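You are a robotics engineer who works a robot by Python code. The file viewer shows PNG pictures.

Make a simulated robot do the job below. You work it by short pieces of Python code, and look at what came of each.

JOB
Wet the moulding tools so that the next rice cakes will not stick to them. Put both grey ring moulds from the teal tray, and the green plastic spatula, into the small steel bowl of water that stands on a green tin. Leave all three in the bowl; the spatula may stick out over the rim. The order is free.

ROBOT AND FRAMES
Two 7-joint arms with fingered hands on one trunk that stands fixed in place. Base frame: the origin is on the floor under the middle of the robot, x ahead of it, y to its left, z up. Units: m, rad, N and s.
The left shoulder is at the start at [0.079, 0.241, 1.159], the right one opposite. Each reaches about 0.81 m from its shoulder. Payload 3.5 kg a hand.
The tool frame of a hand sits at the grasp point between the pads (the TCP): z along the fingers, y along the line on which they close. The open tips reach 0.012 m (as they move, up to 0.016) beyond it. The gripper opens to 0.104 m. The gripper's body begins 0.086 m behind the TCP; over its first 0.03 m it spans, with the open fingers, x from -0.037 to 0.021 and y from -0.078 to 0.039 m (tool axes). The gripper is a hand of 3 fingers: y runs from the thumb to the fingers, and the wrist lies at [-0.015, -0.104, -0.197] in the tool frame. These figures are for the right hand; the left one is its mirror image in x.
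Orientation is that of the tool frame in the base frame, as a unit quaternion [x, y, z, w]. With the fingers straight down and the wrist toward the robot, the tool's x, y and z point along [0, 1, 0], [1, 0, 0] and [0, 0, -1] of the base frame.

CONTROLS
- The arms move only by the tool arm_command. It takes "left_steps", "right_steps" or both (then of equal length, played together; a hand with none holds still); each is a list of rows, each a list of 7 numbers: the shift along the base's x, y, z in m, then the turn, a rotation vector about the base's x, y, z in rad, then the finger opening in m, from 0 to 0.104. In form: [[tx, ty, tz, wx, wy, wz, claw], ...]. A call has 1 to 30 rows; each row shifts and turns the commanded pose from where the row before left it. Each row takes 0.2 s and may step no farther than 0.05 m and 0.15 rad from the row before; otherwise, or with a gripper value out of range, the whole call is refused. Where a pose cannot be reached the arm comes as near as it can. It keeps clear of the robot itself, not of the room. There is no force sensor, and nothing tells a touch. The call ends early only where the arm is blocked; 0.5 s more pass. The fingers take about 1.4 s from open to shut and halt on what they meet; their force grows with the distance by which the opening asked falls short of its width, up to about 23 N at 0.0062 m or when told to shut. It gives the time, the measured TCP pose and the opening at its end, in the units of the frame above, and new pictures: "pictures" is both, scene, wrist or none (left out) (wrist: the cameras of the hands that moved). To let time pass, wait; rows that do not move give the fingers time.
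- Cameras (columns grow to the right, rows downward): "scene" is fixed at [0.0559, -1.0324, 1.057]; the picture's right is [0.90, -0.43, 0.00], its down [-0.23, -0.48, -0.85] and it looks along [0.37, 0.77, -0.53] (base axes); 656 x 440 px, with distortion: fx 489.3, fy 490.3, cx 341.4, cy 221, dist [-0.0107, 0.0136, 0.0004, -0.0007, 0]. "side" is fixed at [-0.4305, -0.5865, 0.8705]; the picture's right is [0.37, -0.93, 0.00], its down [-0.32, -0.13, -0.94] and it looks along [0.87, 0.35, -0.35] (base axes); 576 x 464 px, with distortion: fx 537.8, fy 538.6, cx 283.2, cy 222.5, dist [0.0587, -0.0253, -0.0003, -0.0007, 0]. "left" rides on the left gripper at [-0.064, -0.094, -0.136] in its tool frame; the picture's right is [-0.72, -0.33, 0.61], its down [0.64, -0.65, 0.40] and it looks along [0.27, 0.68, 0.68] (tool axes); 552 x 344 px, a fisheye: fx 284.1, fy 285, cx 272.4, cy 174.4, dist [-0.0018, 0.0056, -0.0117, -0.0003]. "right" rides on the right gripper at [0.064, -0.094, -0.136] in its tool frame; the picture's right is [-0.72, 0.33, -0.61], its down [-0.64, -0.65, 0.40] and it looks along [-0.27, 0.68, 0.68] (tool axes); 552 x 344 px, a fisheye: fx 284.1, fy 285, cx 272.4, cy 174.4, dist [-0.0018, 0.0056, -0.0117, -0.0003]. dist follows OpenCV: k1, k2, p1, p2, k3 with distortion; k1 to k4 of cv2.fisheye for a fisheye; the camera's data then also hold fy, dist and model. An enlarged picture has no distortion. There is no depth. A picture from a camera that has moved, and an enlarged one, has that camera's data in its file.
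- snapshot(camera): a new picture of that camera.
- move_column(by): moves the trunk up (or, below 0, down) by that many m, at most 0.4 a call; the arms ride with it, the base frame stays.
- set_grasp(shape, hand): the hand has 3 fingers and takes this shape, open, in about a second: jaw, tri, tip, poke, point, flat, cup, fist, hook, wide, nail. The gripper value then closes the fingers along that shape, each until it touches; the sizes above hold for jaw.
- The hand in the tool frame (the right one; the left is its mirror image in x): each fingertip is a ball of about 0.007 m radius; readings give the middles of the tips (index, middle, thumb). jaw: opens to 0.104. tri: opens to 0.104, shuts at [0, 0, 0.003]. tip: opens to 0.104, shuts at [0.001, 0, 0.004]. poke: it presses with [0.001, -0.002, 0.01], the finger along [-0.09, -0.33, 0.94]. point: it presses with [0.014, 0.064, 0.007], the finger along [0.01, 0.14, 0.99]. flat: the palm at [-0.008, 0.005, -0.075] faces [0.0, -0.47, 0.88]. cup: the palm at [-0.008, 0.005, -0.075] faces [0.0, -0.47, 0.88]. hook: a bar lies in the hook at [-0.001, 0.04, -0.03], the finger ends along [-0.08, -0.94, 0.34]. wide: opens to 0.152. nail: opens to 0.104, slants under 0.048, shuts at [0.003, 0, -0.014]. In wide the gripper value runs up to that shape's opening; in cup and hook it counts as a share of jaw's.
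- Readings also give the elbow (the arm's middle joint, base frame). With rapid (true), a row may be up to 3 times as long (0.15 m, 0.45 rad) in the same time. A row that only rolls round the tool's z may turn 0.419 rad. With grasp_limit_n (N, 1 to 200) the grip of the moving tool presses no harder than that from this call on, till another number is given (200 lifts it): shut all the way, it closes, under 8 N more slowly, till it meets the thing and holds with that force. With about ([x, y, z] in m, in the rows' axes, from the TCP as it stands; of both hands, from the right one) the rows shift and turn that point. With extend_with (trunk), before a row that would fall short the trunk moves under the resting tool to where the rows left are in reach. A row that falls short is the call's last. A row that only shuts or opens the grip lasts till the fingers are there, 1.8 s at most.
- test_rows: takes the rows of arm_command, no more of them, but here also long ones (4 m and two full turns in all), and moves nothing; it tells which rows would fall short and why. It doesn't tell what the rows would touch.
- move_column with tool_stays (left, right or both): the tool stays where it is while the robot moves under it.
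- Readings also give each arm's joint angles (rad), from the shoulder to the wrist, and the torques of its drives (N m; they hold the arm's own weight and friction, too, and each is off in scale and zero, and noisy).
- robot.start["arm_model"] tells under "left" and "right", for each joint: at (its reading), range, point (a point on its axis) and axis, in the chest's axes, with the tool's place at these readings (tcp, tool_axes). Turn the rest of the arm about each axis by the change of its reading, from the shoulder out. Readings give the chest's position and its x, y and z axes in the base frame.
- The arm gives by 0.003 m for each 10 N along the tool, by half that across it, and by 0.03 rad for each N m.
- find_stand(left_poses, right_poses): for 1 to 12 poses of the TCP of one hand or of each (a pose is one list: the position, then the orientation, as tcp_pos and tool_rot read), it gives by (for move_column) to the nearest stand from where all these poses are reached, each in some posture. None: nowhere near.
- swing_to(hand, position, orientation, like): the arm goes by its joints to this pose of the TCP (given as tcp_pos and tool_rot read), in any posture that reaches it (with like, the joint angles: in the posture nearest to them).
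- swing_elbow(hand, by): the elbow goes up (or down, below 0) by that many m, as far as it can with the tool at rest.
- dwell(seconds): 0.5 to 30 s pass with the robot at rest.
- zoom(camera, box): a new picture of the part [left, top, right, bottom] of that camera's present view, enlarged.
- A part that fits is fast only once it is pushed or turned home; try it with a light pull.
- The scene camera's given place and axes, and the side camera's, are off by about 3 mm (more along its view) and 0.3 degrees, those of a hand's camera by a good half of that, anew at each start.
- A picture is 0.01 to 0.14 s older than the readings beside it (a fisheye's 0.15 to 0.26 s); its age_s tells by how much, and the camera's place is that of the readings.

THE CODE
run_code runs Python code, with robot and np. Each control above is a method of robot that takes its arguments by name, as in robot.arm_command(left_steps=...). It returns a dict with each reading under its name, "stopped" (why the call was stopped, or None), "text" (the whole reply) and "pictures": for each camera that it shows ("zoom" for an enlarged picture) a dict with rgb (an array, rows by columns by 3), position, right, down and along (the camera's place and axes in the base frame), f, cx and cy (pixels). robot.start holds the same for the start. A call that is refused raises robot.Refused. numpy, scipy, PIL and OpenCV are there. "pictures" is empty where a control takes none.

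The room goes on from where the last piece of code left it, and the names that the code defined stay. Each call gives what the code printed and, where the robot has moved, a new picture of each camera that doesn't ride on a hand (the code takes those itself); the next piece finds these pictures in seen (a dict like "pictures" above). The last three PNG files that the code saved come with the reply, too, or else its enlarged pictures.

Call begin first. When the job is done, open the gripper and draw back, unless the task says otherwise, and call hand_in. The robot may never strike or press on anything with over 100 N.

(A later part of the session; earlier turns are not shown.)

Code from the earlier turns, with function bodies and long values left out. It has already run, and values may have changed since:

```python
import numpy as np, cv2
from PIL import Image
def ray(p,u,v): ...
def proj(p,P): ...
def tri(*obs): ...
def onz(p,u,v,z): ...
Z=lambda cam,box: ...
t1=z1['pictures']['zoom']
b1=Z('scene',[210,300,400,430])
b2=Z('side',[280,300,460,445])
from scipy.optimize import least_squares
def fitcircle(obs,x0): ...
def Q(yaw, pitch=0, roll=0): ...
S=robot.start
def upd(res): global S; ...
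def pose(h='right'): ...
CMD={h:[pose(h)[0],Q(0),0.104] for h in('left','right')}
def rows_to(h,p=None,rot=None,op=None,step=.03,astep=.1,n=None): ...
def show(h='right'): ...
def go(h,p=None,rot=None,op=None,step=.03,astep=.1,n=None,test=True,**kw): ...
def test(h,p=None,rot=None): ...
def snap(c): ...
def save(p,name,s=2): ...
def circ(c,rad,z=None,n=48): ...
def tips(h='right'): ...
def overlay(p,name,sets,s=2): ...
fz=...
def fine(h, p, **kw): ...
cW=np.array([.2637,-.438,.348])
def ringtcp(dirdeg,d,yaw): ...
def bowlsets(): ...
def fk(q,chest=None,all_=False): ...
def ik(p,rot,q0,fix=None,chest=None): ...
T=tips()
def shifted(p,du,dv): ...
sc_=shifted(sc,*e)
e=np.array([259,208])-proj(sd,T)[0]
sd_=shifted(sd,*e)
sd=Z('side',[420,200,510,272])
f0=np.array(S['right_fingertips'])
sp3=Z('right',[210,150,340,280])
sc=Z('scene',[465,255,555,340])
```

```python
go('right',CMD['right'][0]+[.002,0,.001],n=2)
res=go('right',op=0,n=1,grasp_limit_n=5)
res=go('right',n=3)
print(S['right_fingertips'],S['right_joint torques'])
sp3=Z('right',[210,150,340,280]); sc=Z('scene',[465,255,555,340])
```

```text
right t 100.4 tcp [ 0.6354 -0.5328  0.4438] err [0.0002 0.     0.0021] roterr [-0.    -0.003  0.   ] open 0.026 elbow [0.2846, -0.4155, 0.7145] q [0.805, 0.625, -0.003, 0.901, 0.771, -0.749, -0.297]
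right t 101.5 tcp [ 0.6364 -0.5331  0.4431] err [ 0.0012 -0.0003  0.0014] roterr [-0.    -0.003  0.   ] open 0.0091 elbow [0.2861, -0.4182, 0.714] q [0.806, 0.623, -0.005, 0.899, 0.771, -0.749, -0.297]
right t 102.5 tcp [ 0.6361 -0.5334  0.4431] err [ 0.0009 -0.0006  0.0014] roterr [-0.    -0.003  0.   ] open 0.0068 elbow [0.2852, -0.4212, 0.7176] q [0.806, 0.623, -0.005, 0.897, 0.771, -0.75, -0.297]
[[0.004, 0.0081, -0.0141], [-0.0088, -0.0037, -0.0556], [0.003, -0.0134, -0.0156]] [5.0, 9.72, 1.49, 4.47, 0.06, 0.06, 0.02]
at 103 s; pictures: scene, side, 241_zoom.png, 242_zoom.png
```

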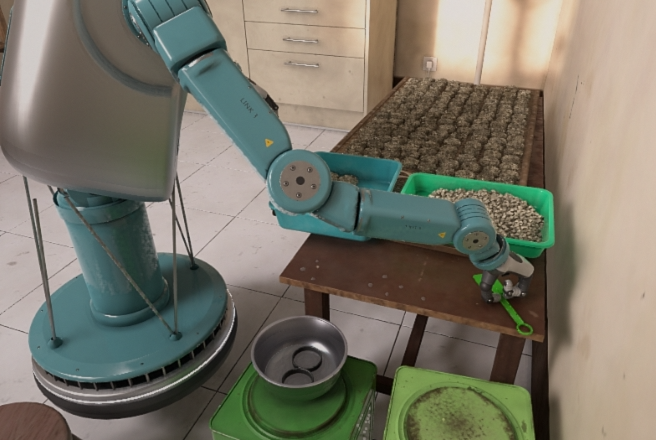

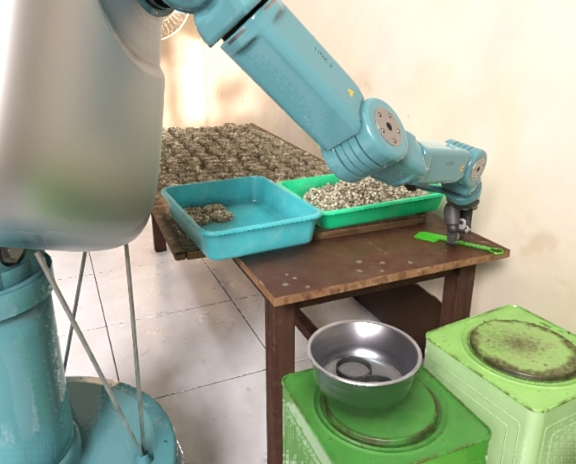

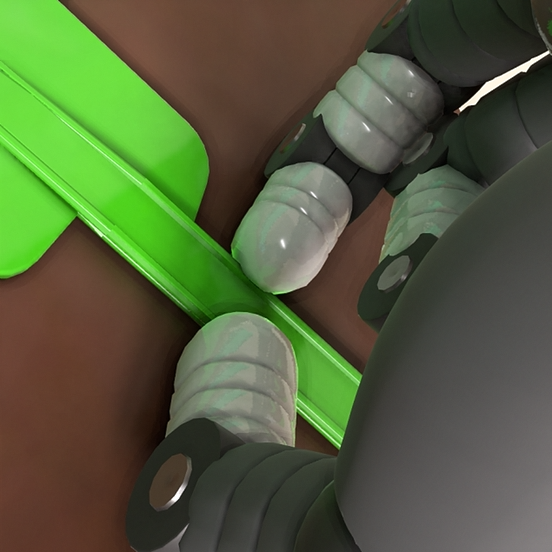

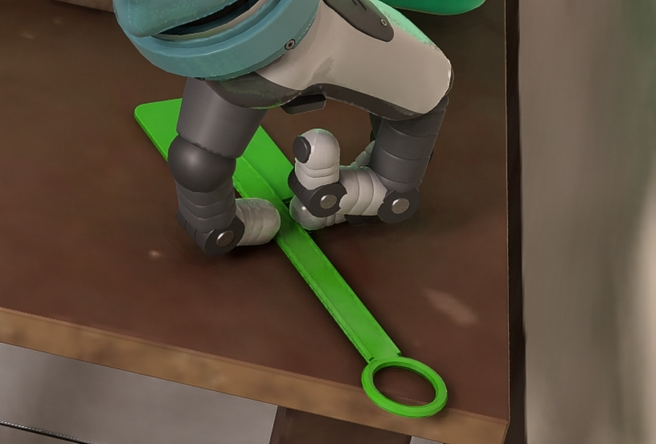

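```python
go('right',CMD['right'][0]+[0,0,.016],step=.008)
print(S['right_fingertips'],S['right_joint torques'])
sp3=Z('right',[210,150,340,280]); sd=Z('side',[410,195,510,272]); sc=Z('scene',[465,255,555,340])
```

```text
right t 103.5 tcp [ 0.6345 -0.5332  0.4571] err [-0.0007 -0.0004 -0.0006] roterr [0.    0.003 0.003] open 0.0061 elbow [0.2804, -0.421, 0.7148] q [0.785, 0.641, 0.002, 0.97, 0.752, -0.796, -0.248]
[[0.0033, 0.0092, -0.0139], [-0.0086, -0.0028, -0.0576], [0.0016, -0.0125, -0.0159]] [6.71, 12.22, 2.48, 5.51, 0.18, 0.42, 0.01]
at 103 s; pictures: scene, side, 245_zoom.png, 246_zoom.png, 247_zoom.png
```

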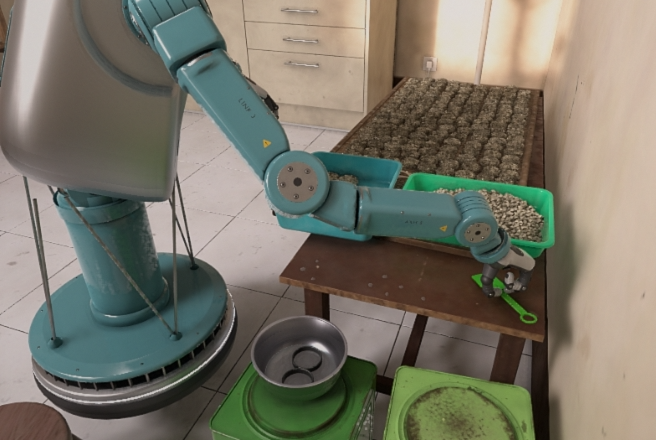

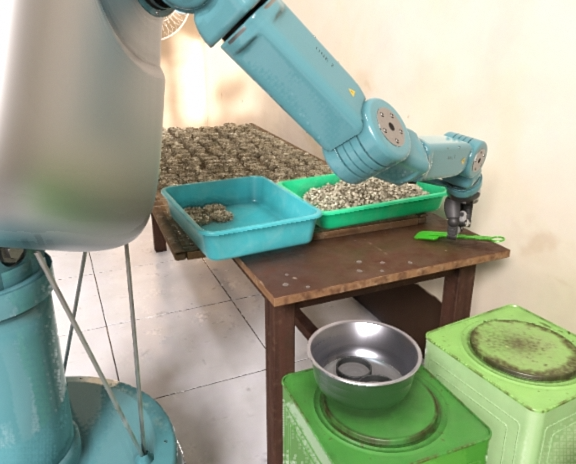

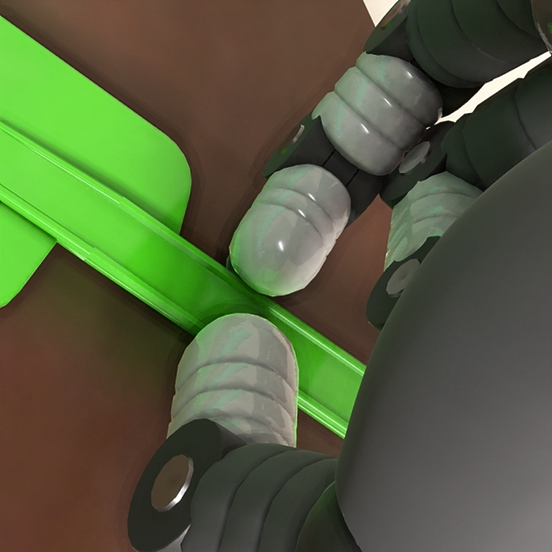

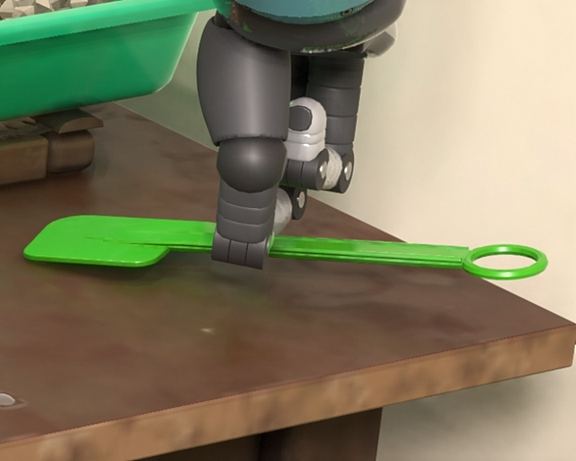

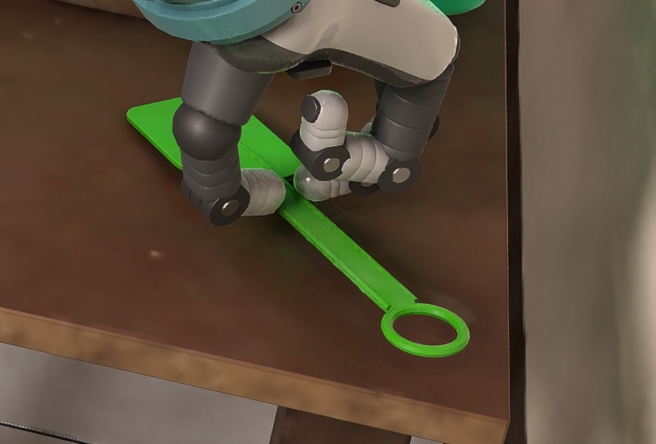

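```python
go('right',CMD['right'][0]+[0,0,.024],step=.006)
upd(robot.dwell(seconds=1.5))
print(S['right_fingertips'],S['right_opening'])
sp3=Z('right',[210,150,340,280]); sd=Z('side',[410,185,510,262]); sc=Z('scene',[465,245,555,330])
```

```text
right t 104.7 tcp [ 0.6342 -0.5335  0.4806] err [-0.001  -0.0007 -0.0011] roterr [0.    0.003 0.003] open 0.0061 elbow [0.2689, -0.4302, 0.7203] q [0.759, 0.67, 0.017, 1.072, 0.738, -0.866, -0.188]
[[0.0033, 0.0092, -0.0139], [-0.0086, -0.0028, -0.0576], [0.0016, -0.0125, -0.0159]] 0.0061
at 106 s; pictures: scene, side, 251_zoom.png, 252_zoom.png, 253_zoom.png
```

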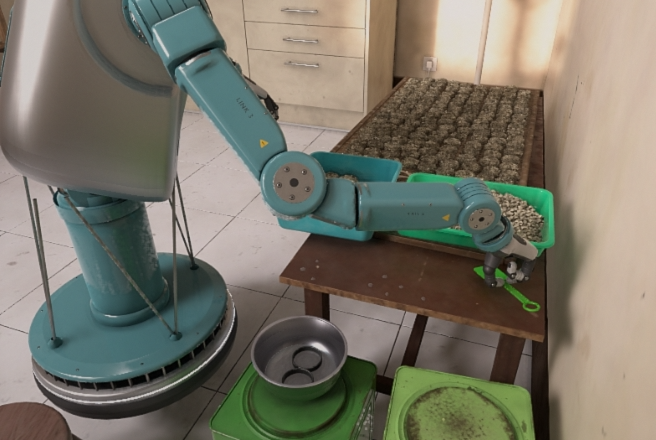

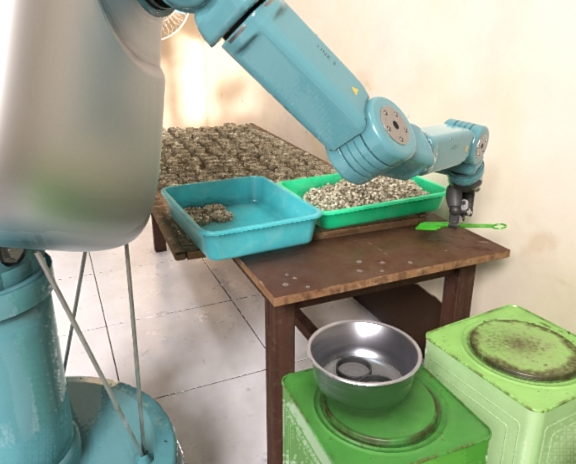

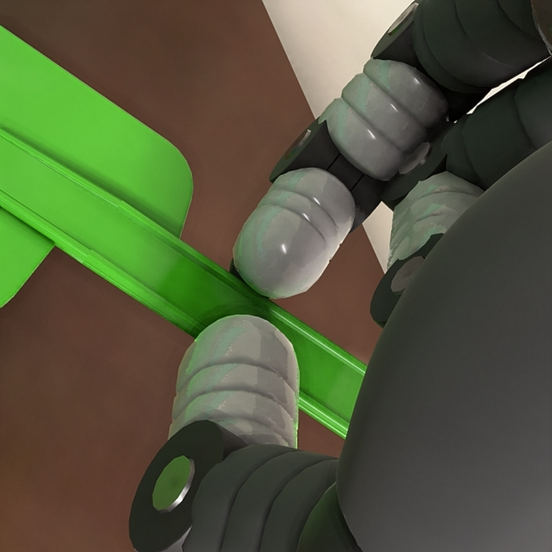

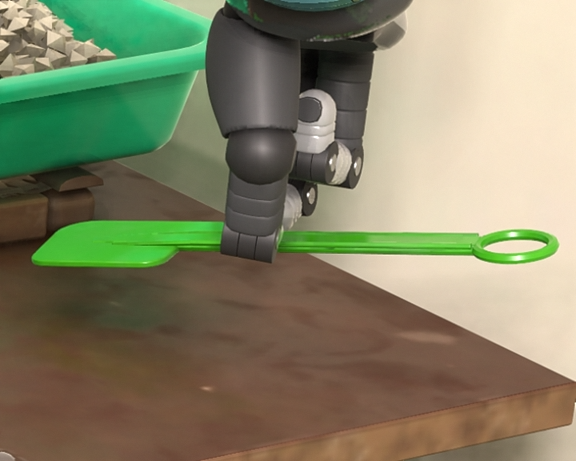

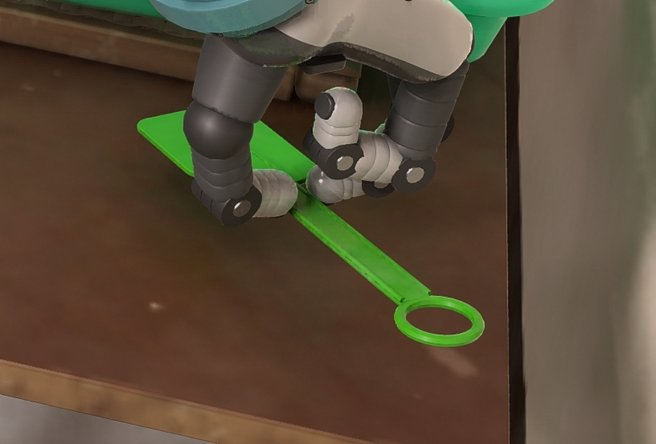

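```python
r10=snap('right');sp4=Z('right',[130,110,330,290])
T=tips()
e=np.array([274,191])-proj(sc,T)[2];sc_=shifted(sc,*e);print(e)
print(proj(sd,T))
sd_=shifted(sd,9,-5.5)
P,Rt=pose()
loc=lambda X:Rt.inv().apply(np.array(X)-P).round(4)
for nm,a,b in [('ring',(440,319),(516,245)),('bladecorner',(138,125),(32,260)),('hend',(415,296),(476,238))]:
    X,err=tri((sc_,*a),(sd_,*b));print(nm,X,err,loc(X))
for y,ro in[(50,-17),(40,-17)]:
  for z in(.37,.50):
    for q2 in (.3,.5,.7,.9,1.1,1.3):
        q,e=ik(np.array([.275,-.45,z]),Q(y,0,ro),np.array([-.4,q2,0,1.8,1.2,-.5,-.8]),fix=(1,q2))
        if e<.01: print(y,z,q.round(2),fk(q,all_=True)[2][3].round(3))
```

```text
[-16.06582897   7.70596582]
[[266.85830877 224.98421097]
 [307.61079695 119.55164575]
 [255.45861874 239.09406406]]
ring [ 0.6191 -0.6093  0.5035] [0.0009, 0.0009] [-0.0773 -0.0019 -0.0232]
bladecorner [ 0.6284 -0.4536  0.4723] [0.0014, 0.0014] [ 0.0778 -0.0192  0.008 ]
hend [ 0.6202 -0.597   0.5036] [0.0013, 0.0013] [-0.0649 -0.0029 -0.0233]
50 0.37 [-0.31  0.3   0.59  1.56  1.49 -0.95 -2.06] [-0.005 -0.345  0.709]
50 0.37 [-0.42  0.5   0.39  1.56  1.73 -0.7  -2.07] [-0.009 -0.395  0.744]
50 0.37 [-0.5   0.7   0.2   1.56  2.04 -0.49 -2.19] [ 0.004 -0.439  0.776]
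50 0.37 [-0.53  0.9  -0.    1.56  2.59 -0.33 -2.56] [ 0.033 -0.477  0.803]
50 0.37 [-0.48  1.1  -0.26  1.56  0.33  0.3  -0.13] [ 0.074 -0.506  0.824]
50 0.37 [-0.15  1.3  -0.83  1.56  1.05  0.47 -0.64] [ 0.131 -0.526  0.838]
50 0.5 [-0.53  0.3   0.81  2.03  1.47 -1.1  -1.71] [-0.051 -0.35   0.758]
50 0.5 [-0.73  0.5   0.7   2.03  1.63 -0.8  -1.7 ] [-0.057 -0.401  0.814]
50 0.5 [-0.92  0.7   0.62  2.03  1.83 -0.54 -1.77] [-0.04  -0.448  0.864]
50 0.5 [-1.12  0.9   0.6   2.03  2.24 -0.3  -2.06] [-0.004 -0.487  0.908]
40 0.37 [-0.37  0.3   0.53  1.61  1.5  -0.76 -1.9 ] [-0.018 -0.344  0.719]
40 0.37 [-0.47  0.5   0.34  1.61  1.72 -0.52 -1.92] [-0.018 -0.394  0.752]
40 0.37 [-0.53  0.7   0.16  1.61  2.08 -0.31 -2.1 ] [-0.002 -0.438  0.782]
40 0.37 [-0.55  0.9  -0.03  1.61 -0.14  0.18  0.31] [ 0.029 -0.476  0.806]
40 0.37 [-0.49  1.1  -0.3   1.61  0.94  0.28 -0.61] [ 0.071 -0.506  0.825]
40 0.37 [-0.13  1.3  -0.89  1.61  1.41  0.51 -0.86] [ 0.131 -0.525  0.837]
40 0.5 [-0.61  0.3   0.76  2.09  1.42 -0.91 -1.53] [-0.064 -0.349  0.775]
40 0.5 [-0.8   0.5   0.66  2.09  1.54 -0.63 -1.49] [-0.064 -0.401  0.827]
40 0.5 [-0.97  0.7   0.59  2.09  1.7  -0.36 -1.52] [-0.043 -0.447  0.874]
40 0.5 [-1.15  0.9   0.57  2.09  2.19 -0.13 -1.9 ] [-0.006 -0.486  0.912]
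at 106 s; pictures: 256_zoom.png
```

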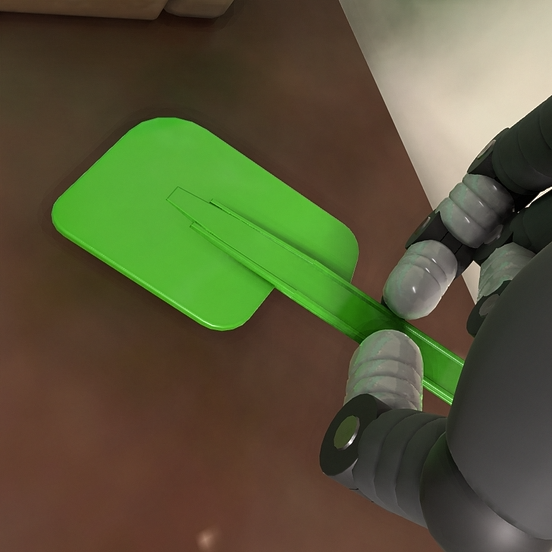

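```python
go('right',[.57,-.52,.50],step=.012)
go('right',[.41,-.40,.50],step=.015)
print(S['right_fingertips'])
sp5=Z('right',[130,110,330,290])
```

```text
right t 107.8 tcp [ 0.5696 -0.5199  0.4985] err [-0.0004  0.0001 -0.0015] roterr [-0.001  0.002  0.003] open 0.0061 elbow [0.1921, -0.4448, 0.7134] q [0.415, 0.733, 0.168, 1.473, 0.738, -0.941, -0.023]
right t 111.0 tcp [ 0.4099 -0.4013  0.4986] err [-0.0001 -0.0013 -0.0014] roterr [0.    0.003 0.003] open 0.0056 elbow [0.0254, -0.3797, 0.7068] q [-0.232, 0.445, 0.367, 2.199, 0.45, -0.983, 0.197]
[[0.004, 0.0072, -0.0143], [-0.0086, -0.0028, -0.0576], [0.0028, -0.0132, -0.014]]
at 111 s; pictures: scene, side, 259_zoom.png
```

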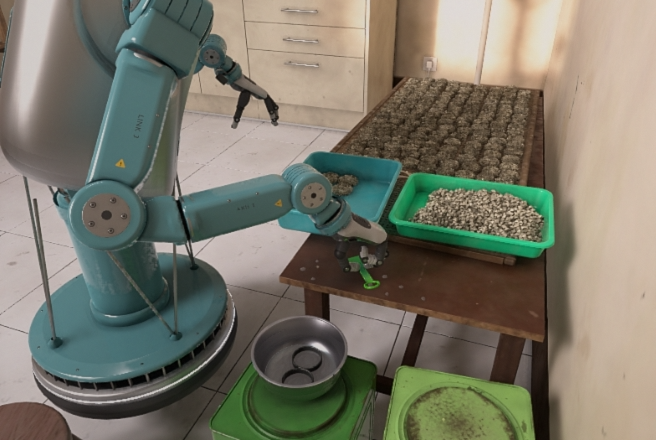

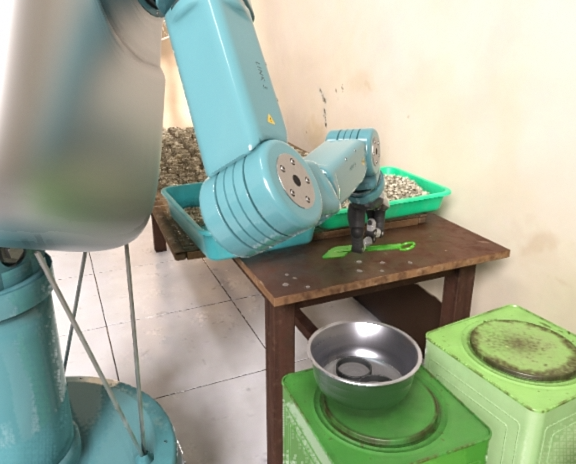

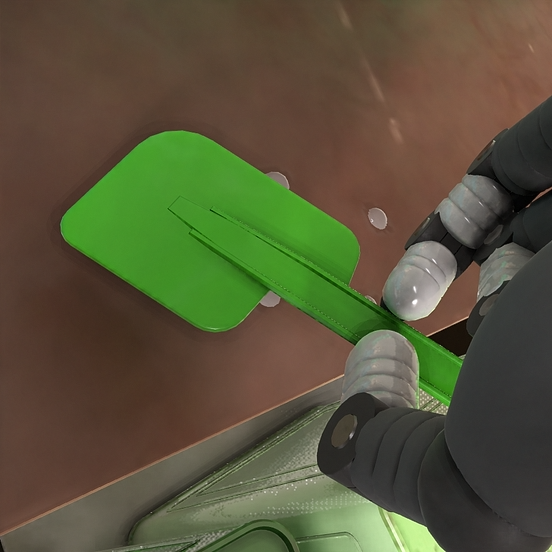

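```python
go('right',[.28,-.45,.50],Q(5),step=.015)
test('right',[.277,-.449,.47],Q(50))
go('right',[.277,-.449,.47],Q(50),astep=.06)
print(S['right_fingertips'])
sp6=Z('right',[130,110,330,290]); sd=Z('side',[290,250,450,400]); sc=Z('scene',[235,270,375,400])
```

```text
right t 113.5 tcp [ 0.2803 -0.451   0.4994] err [ 0.0003 -0.001  -0.0006] roterr [ 0.003  0.    -0.001] open 0.0056 elbow [-0.0447, -0.4427, 0.8653] q [-0.929, 0.682, 0.586, 2.121, 1.121, -0.354, -0.318]
every row is in reach
right fingertips at the last pose, as now bent (base frame): [[0.279, -0.44, 0.483], [0.282, -0.457, 0.526], [0.266, -0.457, 0.483]]
right t 116.7 tcp [ 0.277  -0.4485  0.4694] err [ 0.      0.0005 -0.0006] roterr [ 0.003 -0.003  0.002] open 0.0056 elbow [0.0102, -0.4783, 0.8398] q [-0.73, 0.857, 0.517, 1.81, 1.883, -0.784, -1.592]
[[0.0033, 0.0088, -0.0139], [-0.0086, -0.0028, -0.0576], [0.0028, -0.0132, -0.014]]
at 117 s; pictures: scene, side, 264_zoom.png, 265_zoom.png, 266_zoom.png
```

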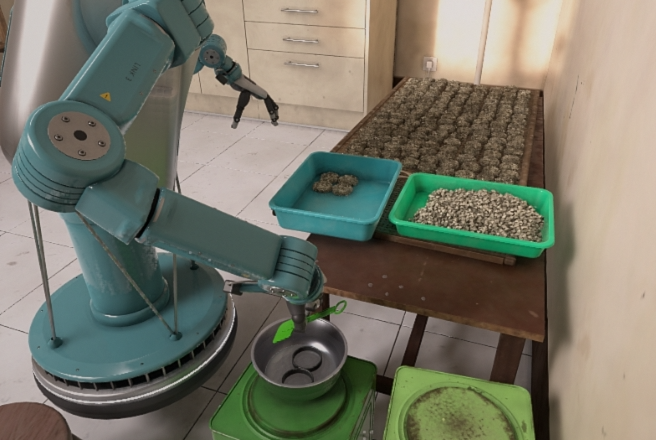

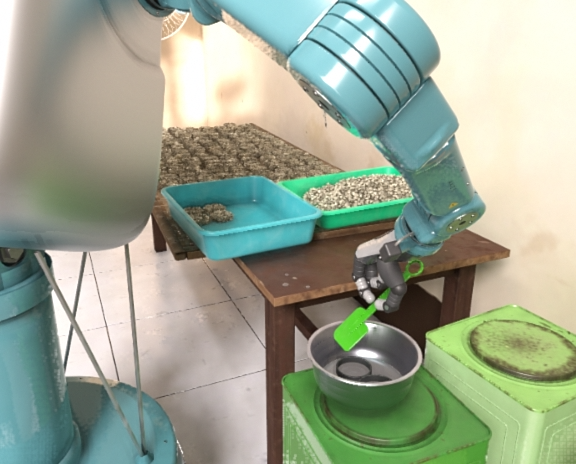

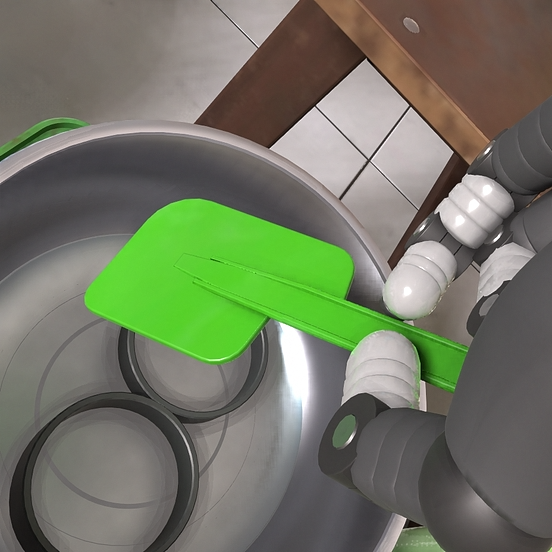

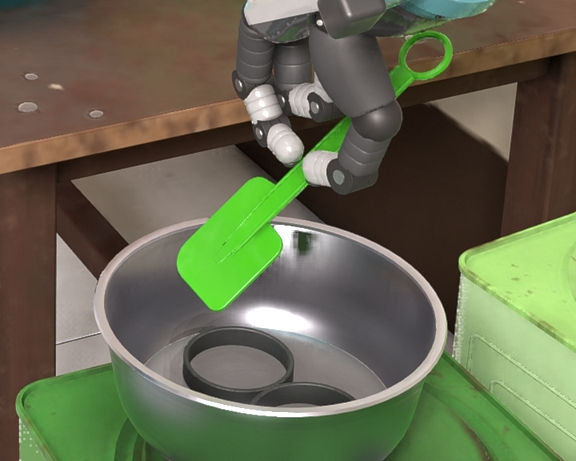

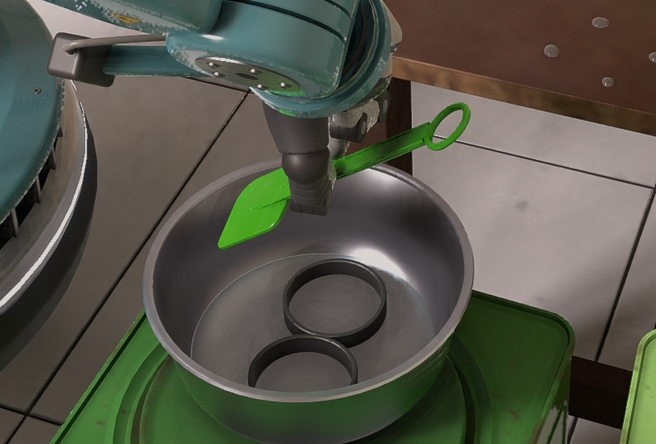

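```python
P,Rt=pose()
def droop(p,uv,L=.082,piv=np.array([.003,-.002,-.009])):
    P,Rt=pose()
    f=lambda x: proj(p,P+Rt.apply(piv+x[1]*np.array([np.cos(x[0]),0,np.sin(x[0])])))[0]-uv
    s=least_squares(f,[.5,L]);return np.degrees(s.x[0]).round(1),s.x[1].round(4)
print('tip',droop(sp6,[122,250]),'rib tip',droop(sp6,[178,261]))
for nm,a,b in [('ring',(448,126),(426,56)),('corner',(219,245),(215,310))]:
    X,err=tri((shifted(sc,0,12),*a),(sd,*b));print(nm,X,err,Rt.inv().apply(X-P).round(4))
print(proj(sd,tips()))
```

```text
tip (np.float64(39.8), np.float64(0.0729)) rib tip (np.float64(37.4), np.float64(0.0553))
ring [ 0.3092 -0.4986  0.5341] [0.0008, 0.0008] [-0.0569 -0.0175 -0.0647]
corner [ 0.2144 -0.4258  0.4331] [0.0003, 0.0003] [ 0.0626 -0.0229  0.0362]
[[283.05470868 154.43937181]
 [323.64896977  77.04191209]
 [312.100528   173.91185877]]
at 117 s; pictures: none, as the robot has not moved
```

```python
d140=Q(50).apply([1,0,0]);ty=Q(50).apply([0,1,0])
def Pr(r,z,lat=.002): 
    p=cW+r*d140+lat*ty;return [p[0],p[1],z]
go('right',Pr(-.013,.398),step=.01)
sp6=Z('right',[130,110,330,290]); sd=Z('side',[300,280,440,410]); sc=Z('scene',[245,290,365,400])
```

```text
right t 118.8 tcp [ 0.275  -0.4448  0.3977] err [ 0.0001  0.     -0.0003] roterr [ 0.002 -0.001 -0.002] open 0.0056 elbow [0.0284, -0.4622, 0.7869] q [-0.483, 0.813, 0.271, 1.585, 1.878, -0.761, -1.738]
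at 119 s; pictures: scene, side, 269_zoom.png, 270_zoom.png, 271_zoom.png
```

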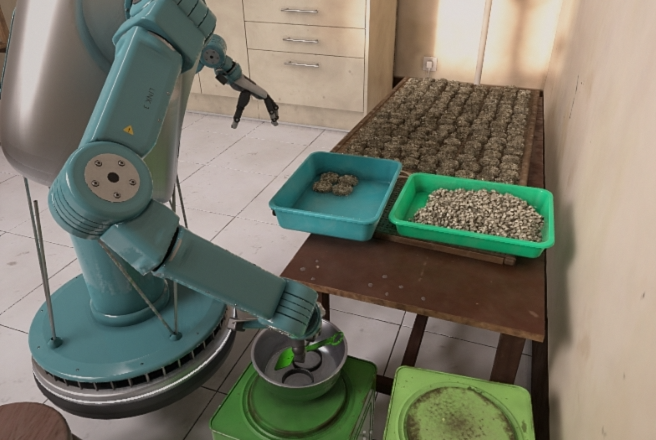

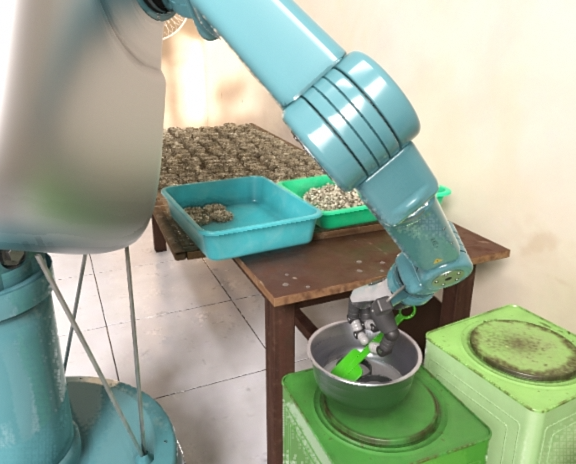

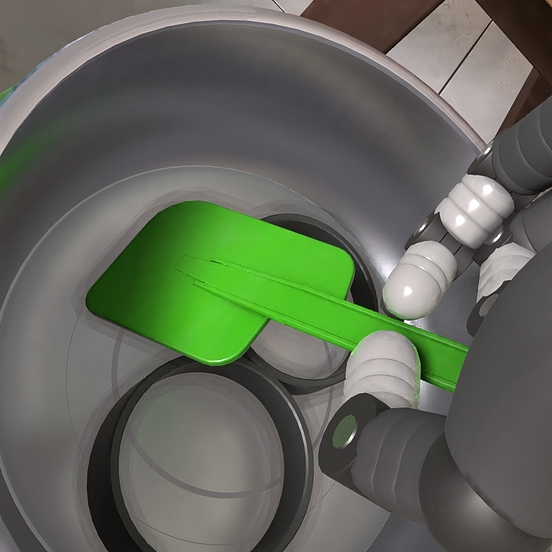

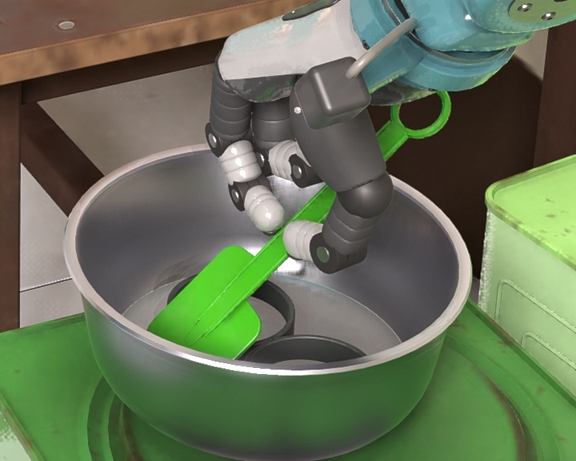

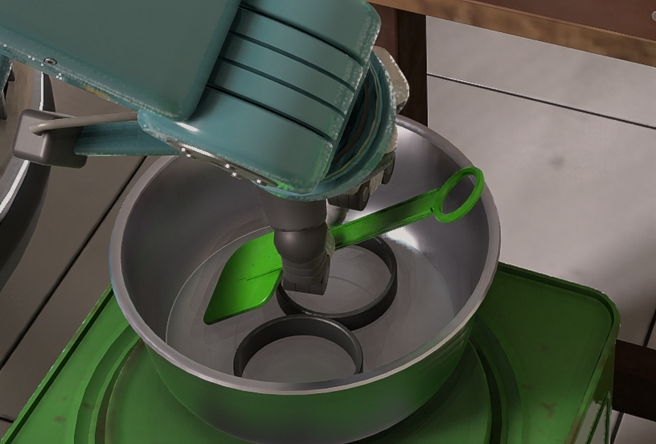

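```python
go('right',Pr(-.012,.382),step=.004)
go('right',Pr(-.015,.374),step=.003)
print(S['right_fingertips'],S['right_joint torques'])
sp7=Z('right',[130,110,330,290]); sd=Z('side',[300,280,440,410]); sc=Z('scene',[245,290,365,400])
```

```text
right t 120.3 tcp [ 0.2741 -0.4441  0.3811] err [-0.0001  0.0001 -0.0009] roterr [ 0.002 -0.001 -0.002] open 0.0056 elbow [0.0338, -0.4612, 0.7753] q [-0.421, 0.789, 0.23, 1.52, 1.873, -0.771, -1.777]
right t 121.2 tcp [ 0.2765 -0.4458  0.3727] err [ 0.      0.0003 -0.0013] roterr [ 0.002 -0.001 -0.002] open 0.0056 elbow [0.0375, -0.4552, 0.7665] q [-0.38, 0.778, 0.209, 1.477, 1.873, -0.785, -1.801]
[[0.0042, 0.0095, -0.0128], [-0.0086, -0.0028, -0.0576], [0.0015, -0.0127, -0.0151]] [-1.56, 8.2, 2.31, 2.72, 0.14, -0.17, 0.11]
at 121 s; pictures: scene, side, 275_zoom.png, 276_zoom.png, 277_zoom.png
```

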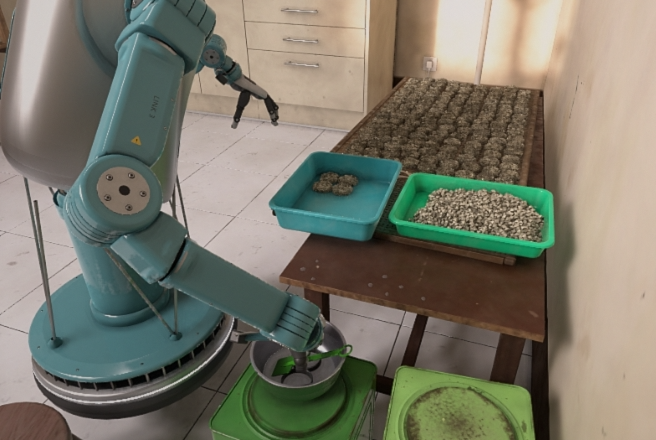

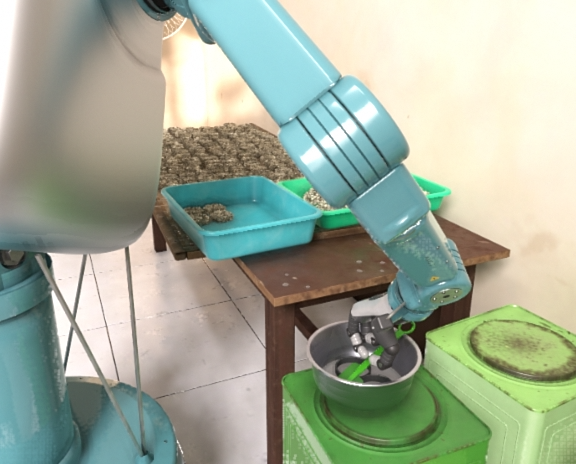

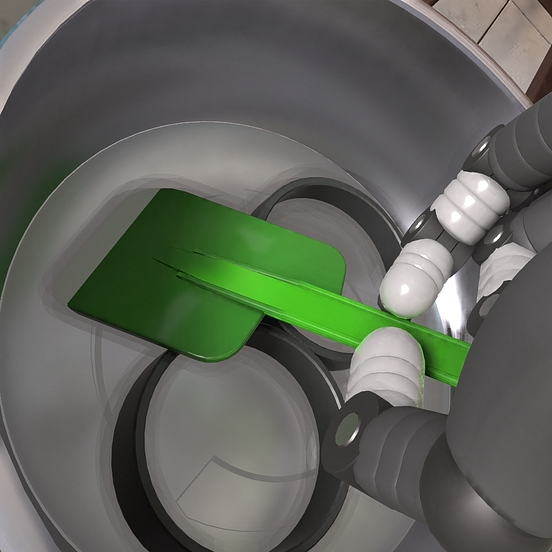

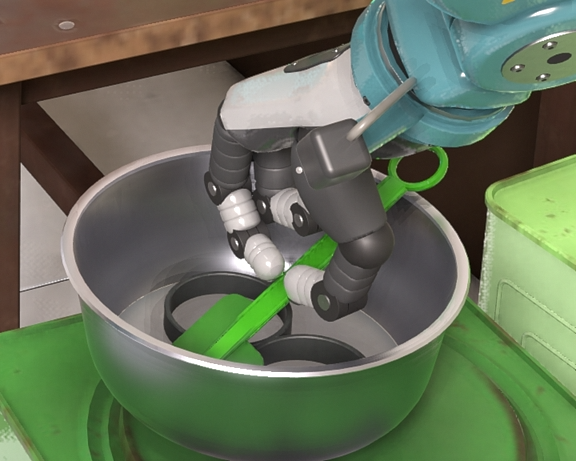

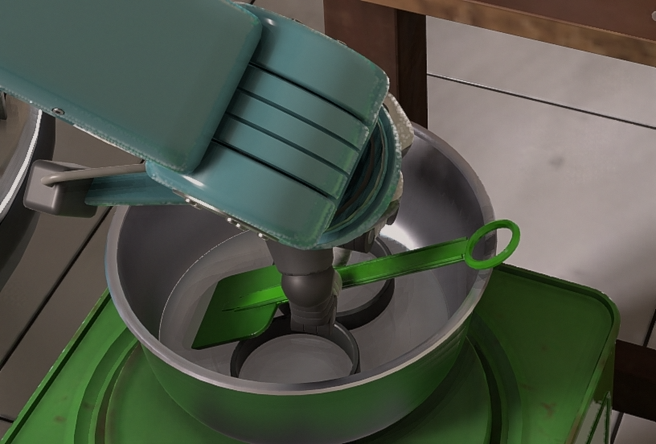

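```python
print(droop(sp7,[165,263]))
go('right',Pr(-.019,.3695),step=.002)
sp8=Z('right',[130,110,330,290]); sd=Z('side',[340,290,440,390]); sc=Z('scene',[285,315,365,385])
```

```text
(np.float64(41.9), np.float64(0.0613))
right t 122.2 tcp [ 0.2788 -0.4494  0.3701] err [-0.0007 -0.0007  0.0006] roterr [ 0.002 -0.001 -0.002] open 0.0055 elbow [0.0421, -0.4574, 0.7607] q [-0.353, 0.777, 0.199, 1.447, 1.873, -0.796, -1.808]
at 122 s; pictures: scene, side, 280_zoom.png, 281_zoom.png, 282_zoom.png
```

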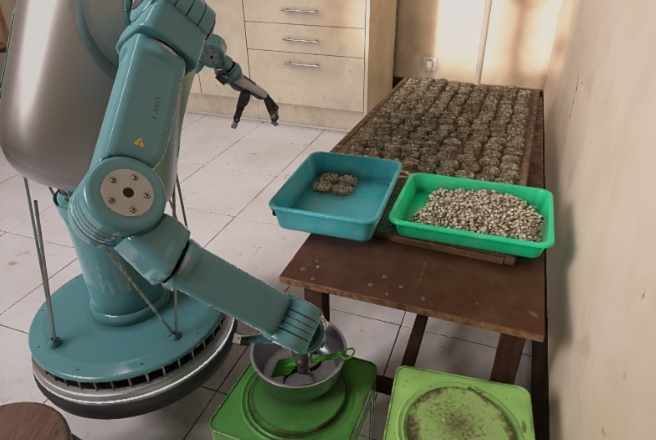

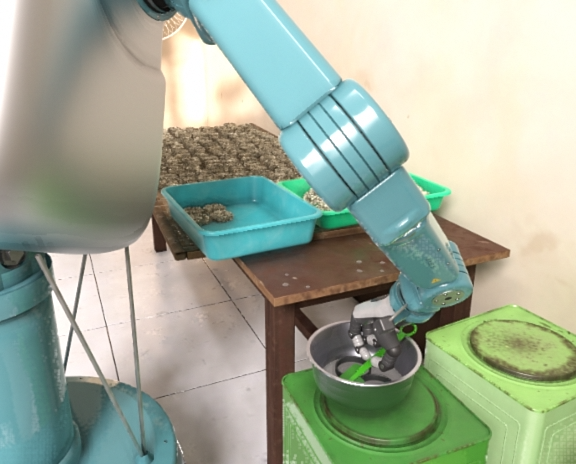

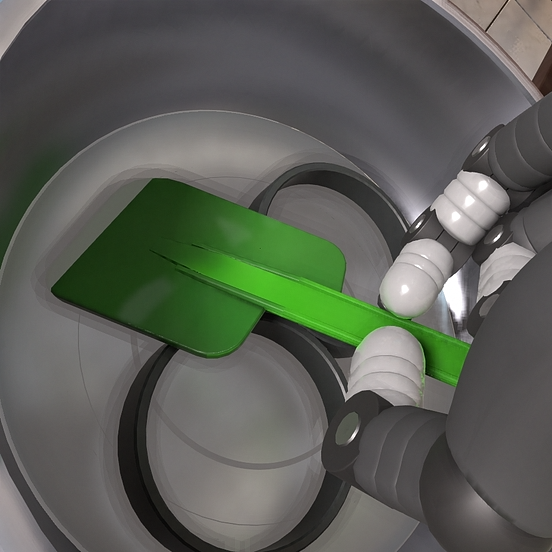

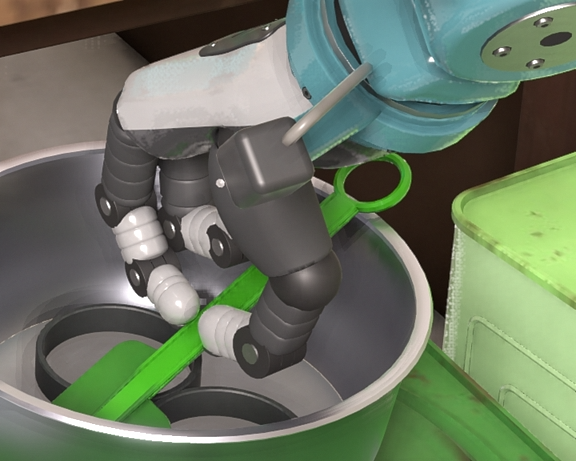

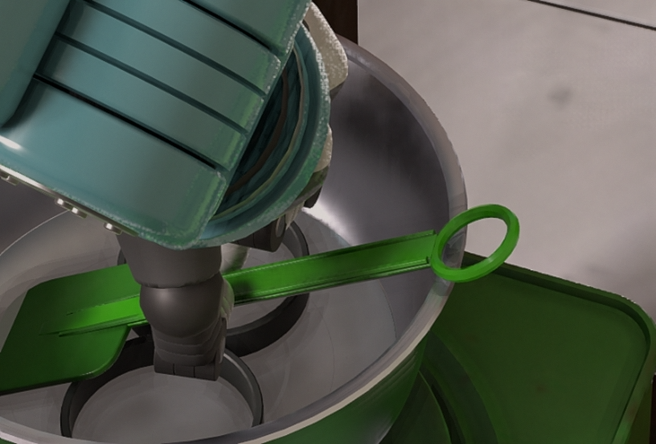

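```python
def rl(X): X=np.array(X)-cW;return np.array([X@d140,X@ty]).round(4)
for nm,p,pts in [('before',sp7,[(68,306),(160,188)]),('now',sp8,[(51,290),(152,178)])]:
    print(nm,[rl(onz(p,u,v,.348)) for u,v in pts])
w8=[(2,270),(40,190),(100,138),(200,110),(290,127),(370,180),(420,522)]
print('water',fz(sp8,w8,.348),rl([*fz(sp8,w8,.348)[:2],0]))
print('ring1',rl([*fz(sp8,[(250,208),(280,172),(320,162),(370,182),(410,232)],.356)[:2],0]))
print('ring2',rl([*fz(sp8,[(132,450),(140,385),(165,345),(310,340),(342,385),(330,515),(160,525)],.356)[:2],0]))
```

```text
before [array([ 0.0456, -0.0266]), array([0.0474, 0.013 ])]
now [array([ 0.0481, -0.0269]), array([0.0481, 0.0119])]
water [ 0.2632 -0.439   0.0653] [-0.0003 -0.0011]
ring1 [-0.0045  0.0256]
ring2 [-0.0056 -0.0295]
at 122 s; pictures: none, as the robot has not moved
```

```python
go('right',op=.014,n=2)
go('right',op=.021,n=2)
sp9=Z('right',[130,110,330,290]); sd=Z('side',[300,280,440,410]); sc=Z('scene',[245,290,365,400])
```

```text
right t 123.4 tcp [ 0.2795 -0.4489  0.3684] err [-0.     -0.0002 -0.0011] roterr [ 0.002 -0.001 -0.002] open 0.0144 elbow [0.0449, -0.4551, 0.7612] q [-0.349, 0.775, 0.197, 1.443, 1.871, -0.794, -1.81]
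right t 124.2 tcp [ 0.2794 -0.4489  0.3684] err [-0.0001 -0.0002 -0.0011] roterr [ 0.002 -0.001 -0.002] open 0.02 elbow [0.0449, -0.4551, 0.7612] q [-0.349, 0.777, 0.197, 1.445, 1.871, -0.794, -1.81]
at 124 s; pictures: scene, side, 286_zoom.png, 287_zoom.png, 288_zoom.png
```

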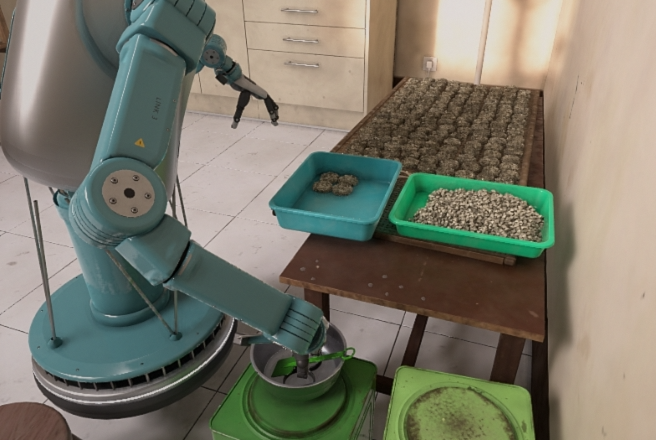

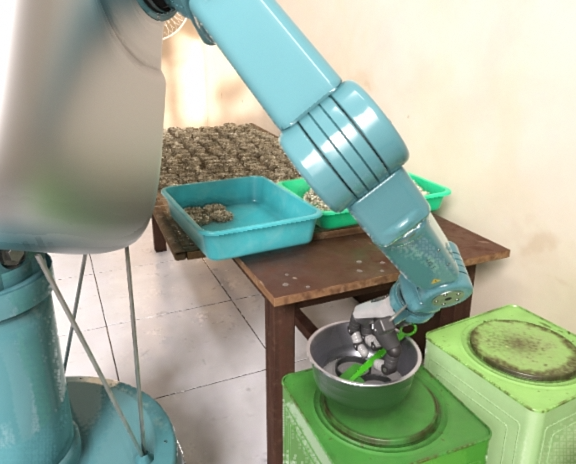

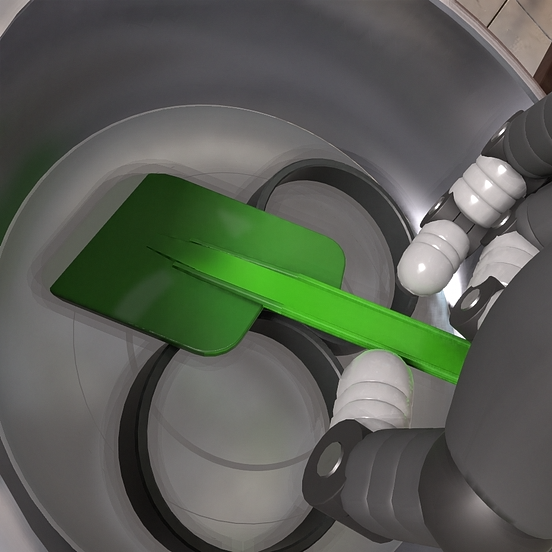

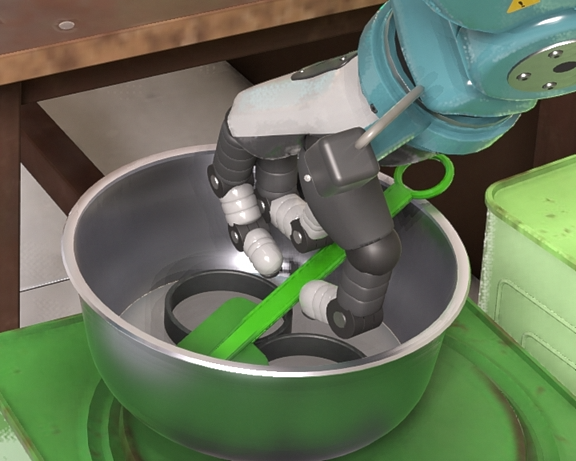

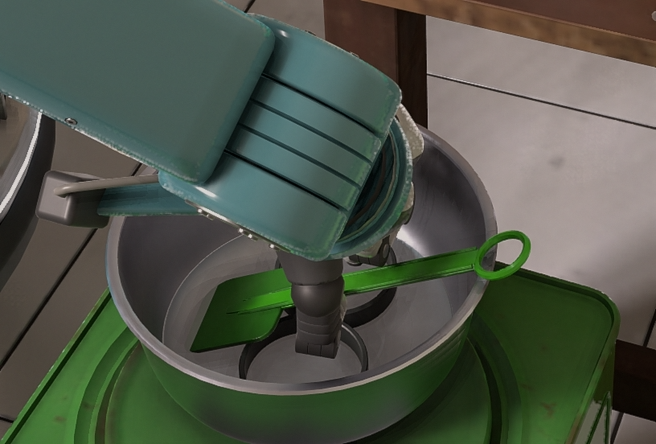

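```python
go('right',CMD['right'][0]+[0,0,.004],op=.025,n=2)
go('right',CMD['right'][0]+[0,0,.03],step=.005)
go('right',[.285,-.455,.52],step=.02)
upd(robot.dwell(seconds=2))
rbF=Z('right',[85,155,290,344]); sd=Z('side',[300,300,440,420]); sc=Z('scene',[245,300,365,400])
```

```text
right t 125.1 tcp [ 0.2793 -0.4504  0.3725] err [-0.0002 -0.0017 -0.001 ] roterr [ 0.002 -0.001 -0.002] open 0.0239 elbow [0.0385, -0.4549, 0.7662] q [-0.365, 0.78, 0.206, 1.463, 1.871, -0.792, -1.799]
right t 126.7 tcp [ 0.2787 -0.4475  0.4015] err [-0.0008  0.0012 -0.002 ] roterr [ 0.002 -0.001 -0.002] open 0.0239 elbow [0.0324, -0.4709, 0.7942] q [-0.466, 0.829, 0.253, 1.564, 1.89, -0.761, -1.738]
right t 128.4 tcp [ 0.2845 -0.4534  0.5181] err [-0.0005  0.0016 -0.0019] roterr [ 0.     0.    -0.002] open 0.0239 elbow [-0.0018, -0.4797, 0.8634] q [-0.864, 0.852, 0.719, 1.934, 1.887, -0.845, -1.491]
at 130 s; pictures: scene, side, 294_zoom.png, 295_zoom.png, 296_zoom.png
```

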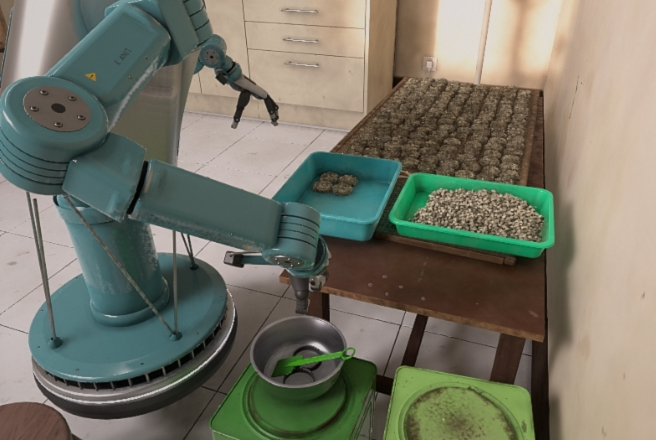

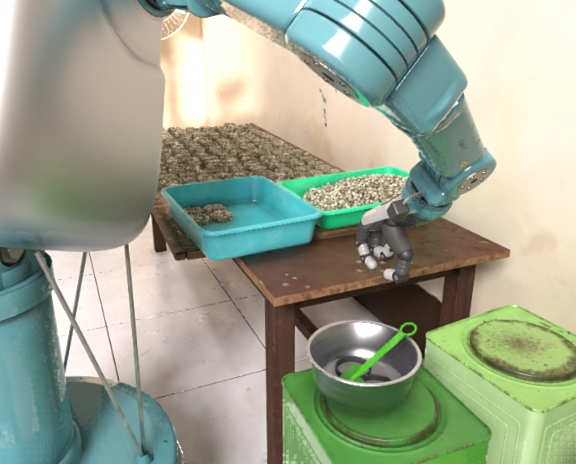

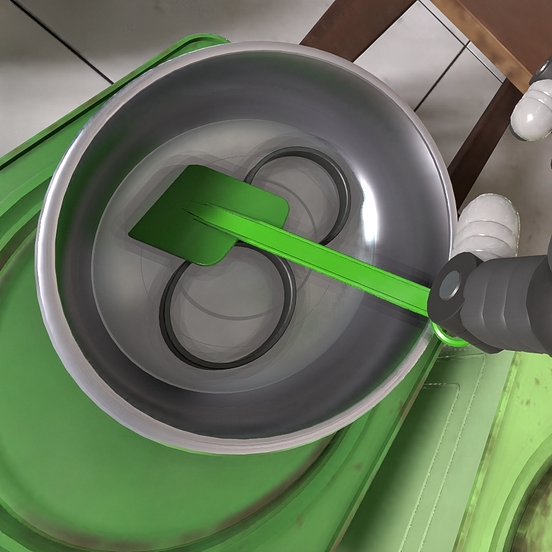

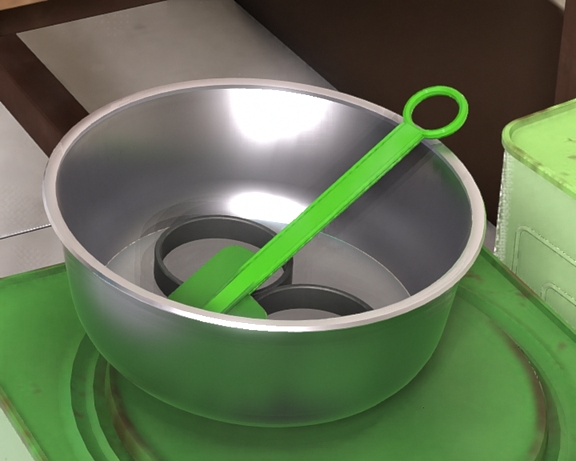

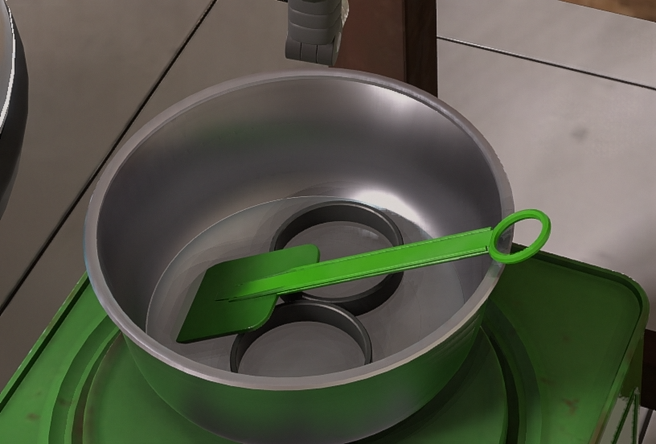

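```python
go('right',[.29,-.45,.55],Q(25),step=.02)
res=upd(robot.move_column(by=0.2))
for h in('left','right'): CMD[h][0]=pose(h)[0]
res=upd(robot.set_grasp(shape='jaw',hand='right'));CMD['right'][2]=.104
upd(robot.dwell(seconds=3));show();show('left')
tF=Z('scene',[260,140,420,250]);bF=Z('scene',[210,300,400,430]);bF2=Z('side',[280,300,460,445])
Image.fromarray(np.hstack([t1['rgb'],tF['rgb']])).save('c1.png')
Image.fromarray(np.hstack([b1['rgb'],bF['rgb']])).save('c2.png')
Image.fromarray(np.hstack([b2['rgb'],bF2['rgb']])).save('c3.png')
```

```text
right t 131.8 tcp [ 0.2896 -0.4501  0.5496] err [-0.0004 -0.0001 -0.0004] roterr [ 0.002 -0.001  0.   ] open 0.0239 elbow [-0.0488, -0.4351, 0.8553] q [-0.873, 0.632, 0.834, 2.154, 1.59, -0.756, -0.93]
right t 138.6 tcp [ 0.2895 -0.4502  0.7488] err [ 0.0002 -0.0001  0.0005] roterr [0.002 0.003 0.001] open 0.0951 elbow [-0.0698, -0.4549, 0.9932] q [-0.73, 0.726, 0.696, 2.063, 1.365, -0.946, -0.693]
left t 138.6 tcp [0.4171 0.2705 0.7595] err [-0.0024 -0.0003  0.0011] roterr [-0.001  0.083 -0.001] open 0.1038 elbow [0.0855, 0.382, 0.8679] q [0.08, 0.496, -0.108, 2.258, 0.311, -1.499, 0.386]
at 139 s; pictures: scene, side, c1.png, c2.png, c3.png
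```

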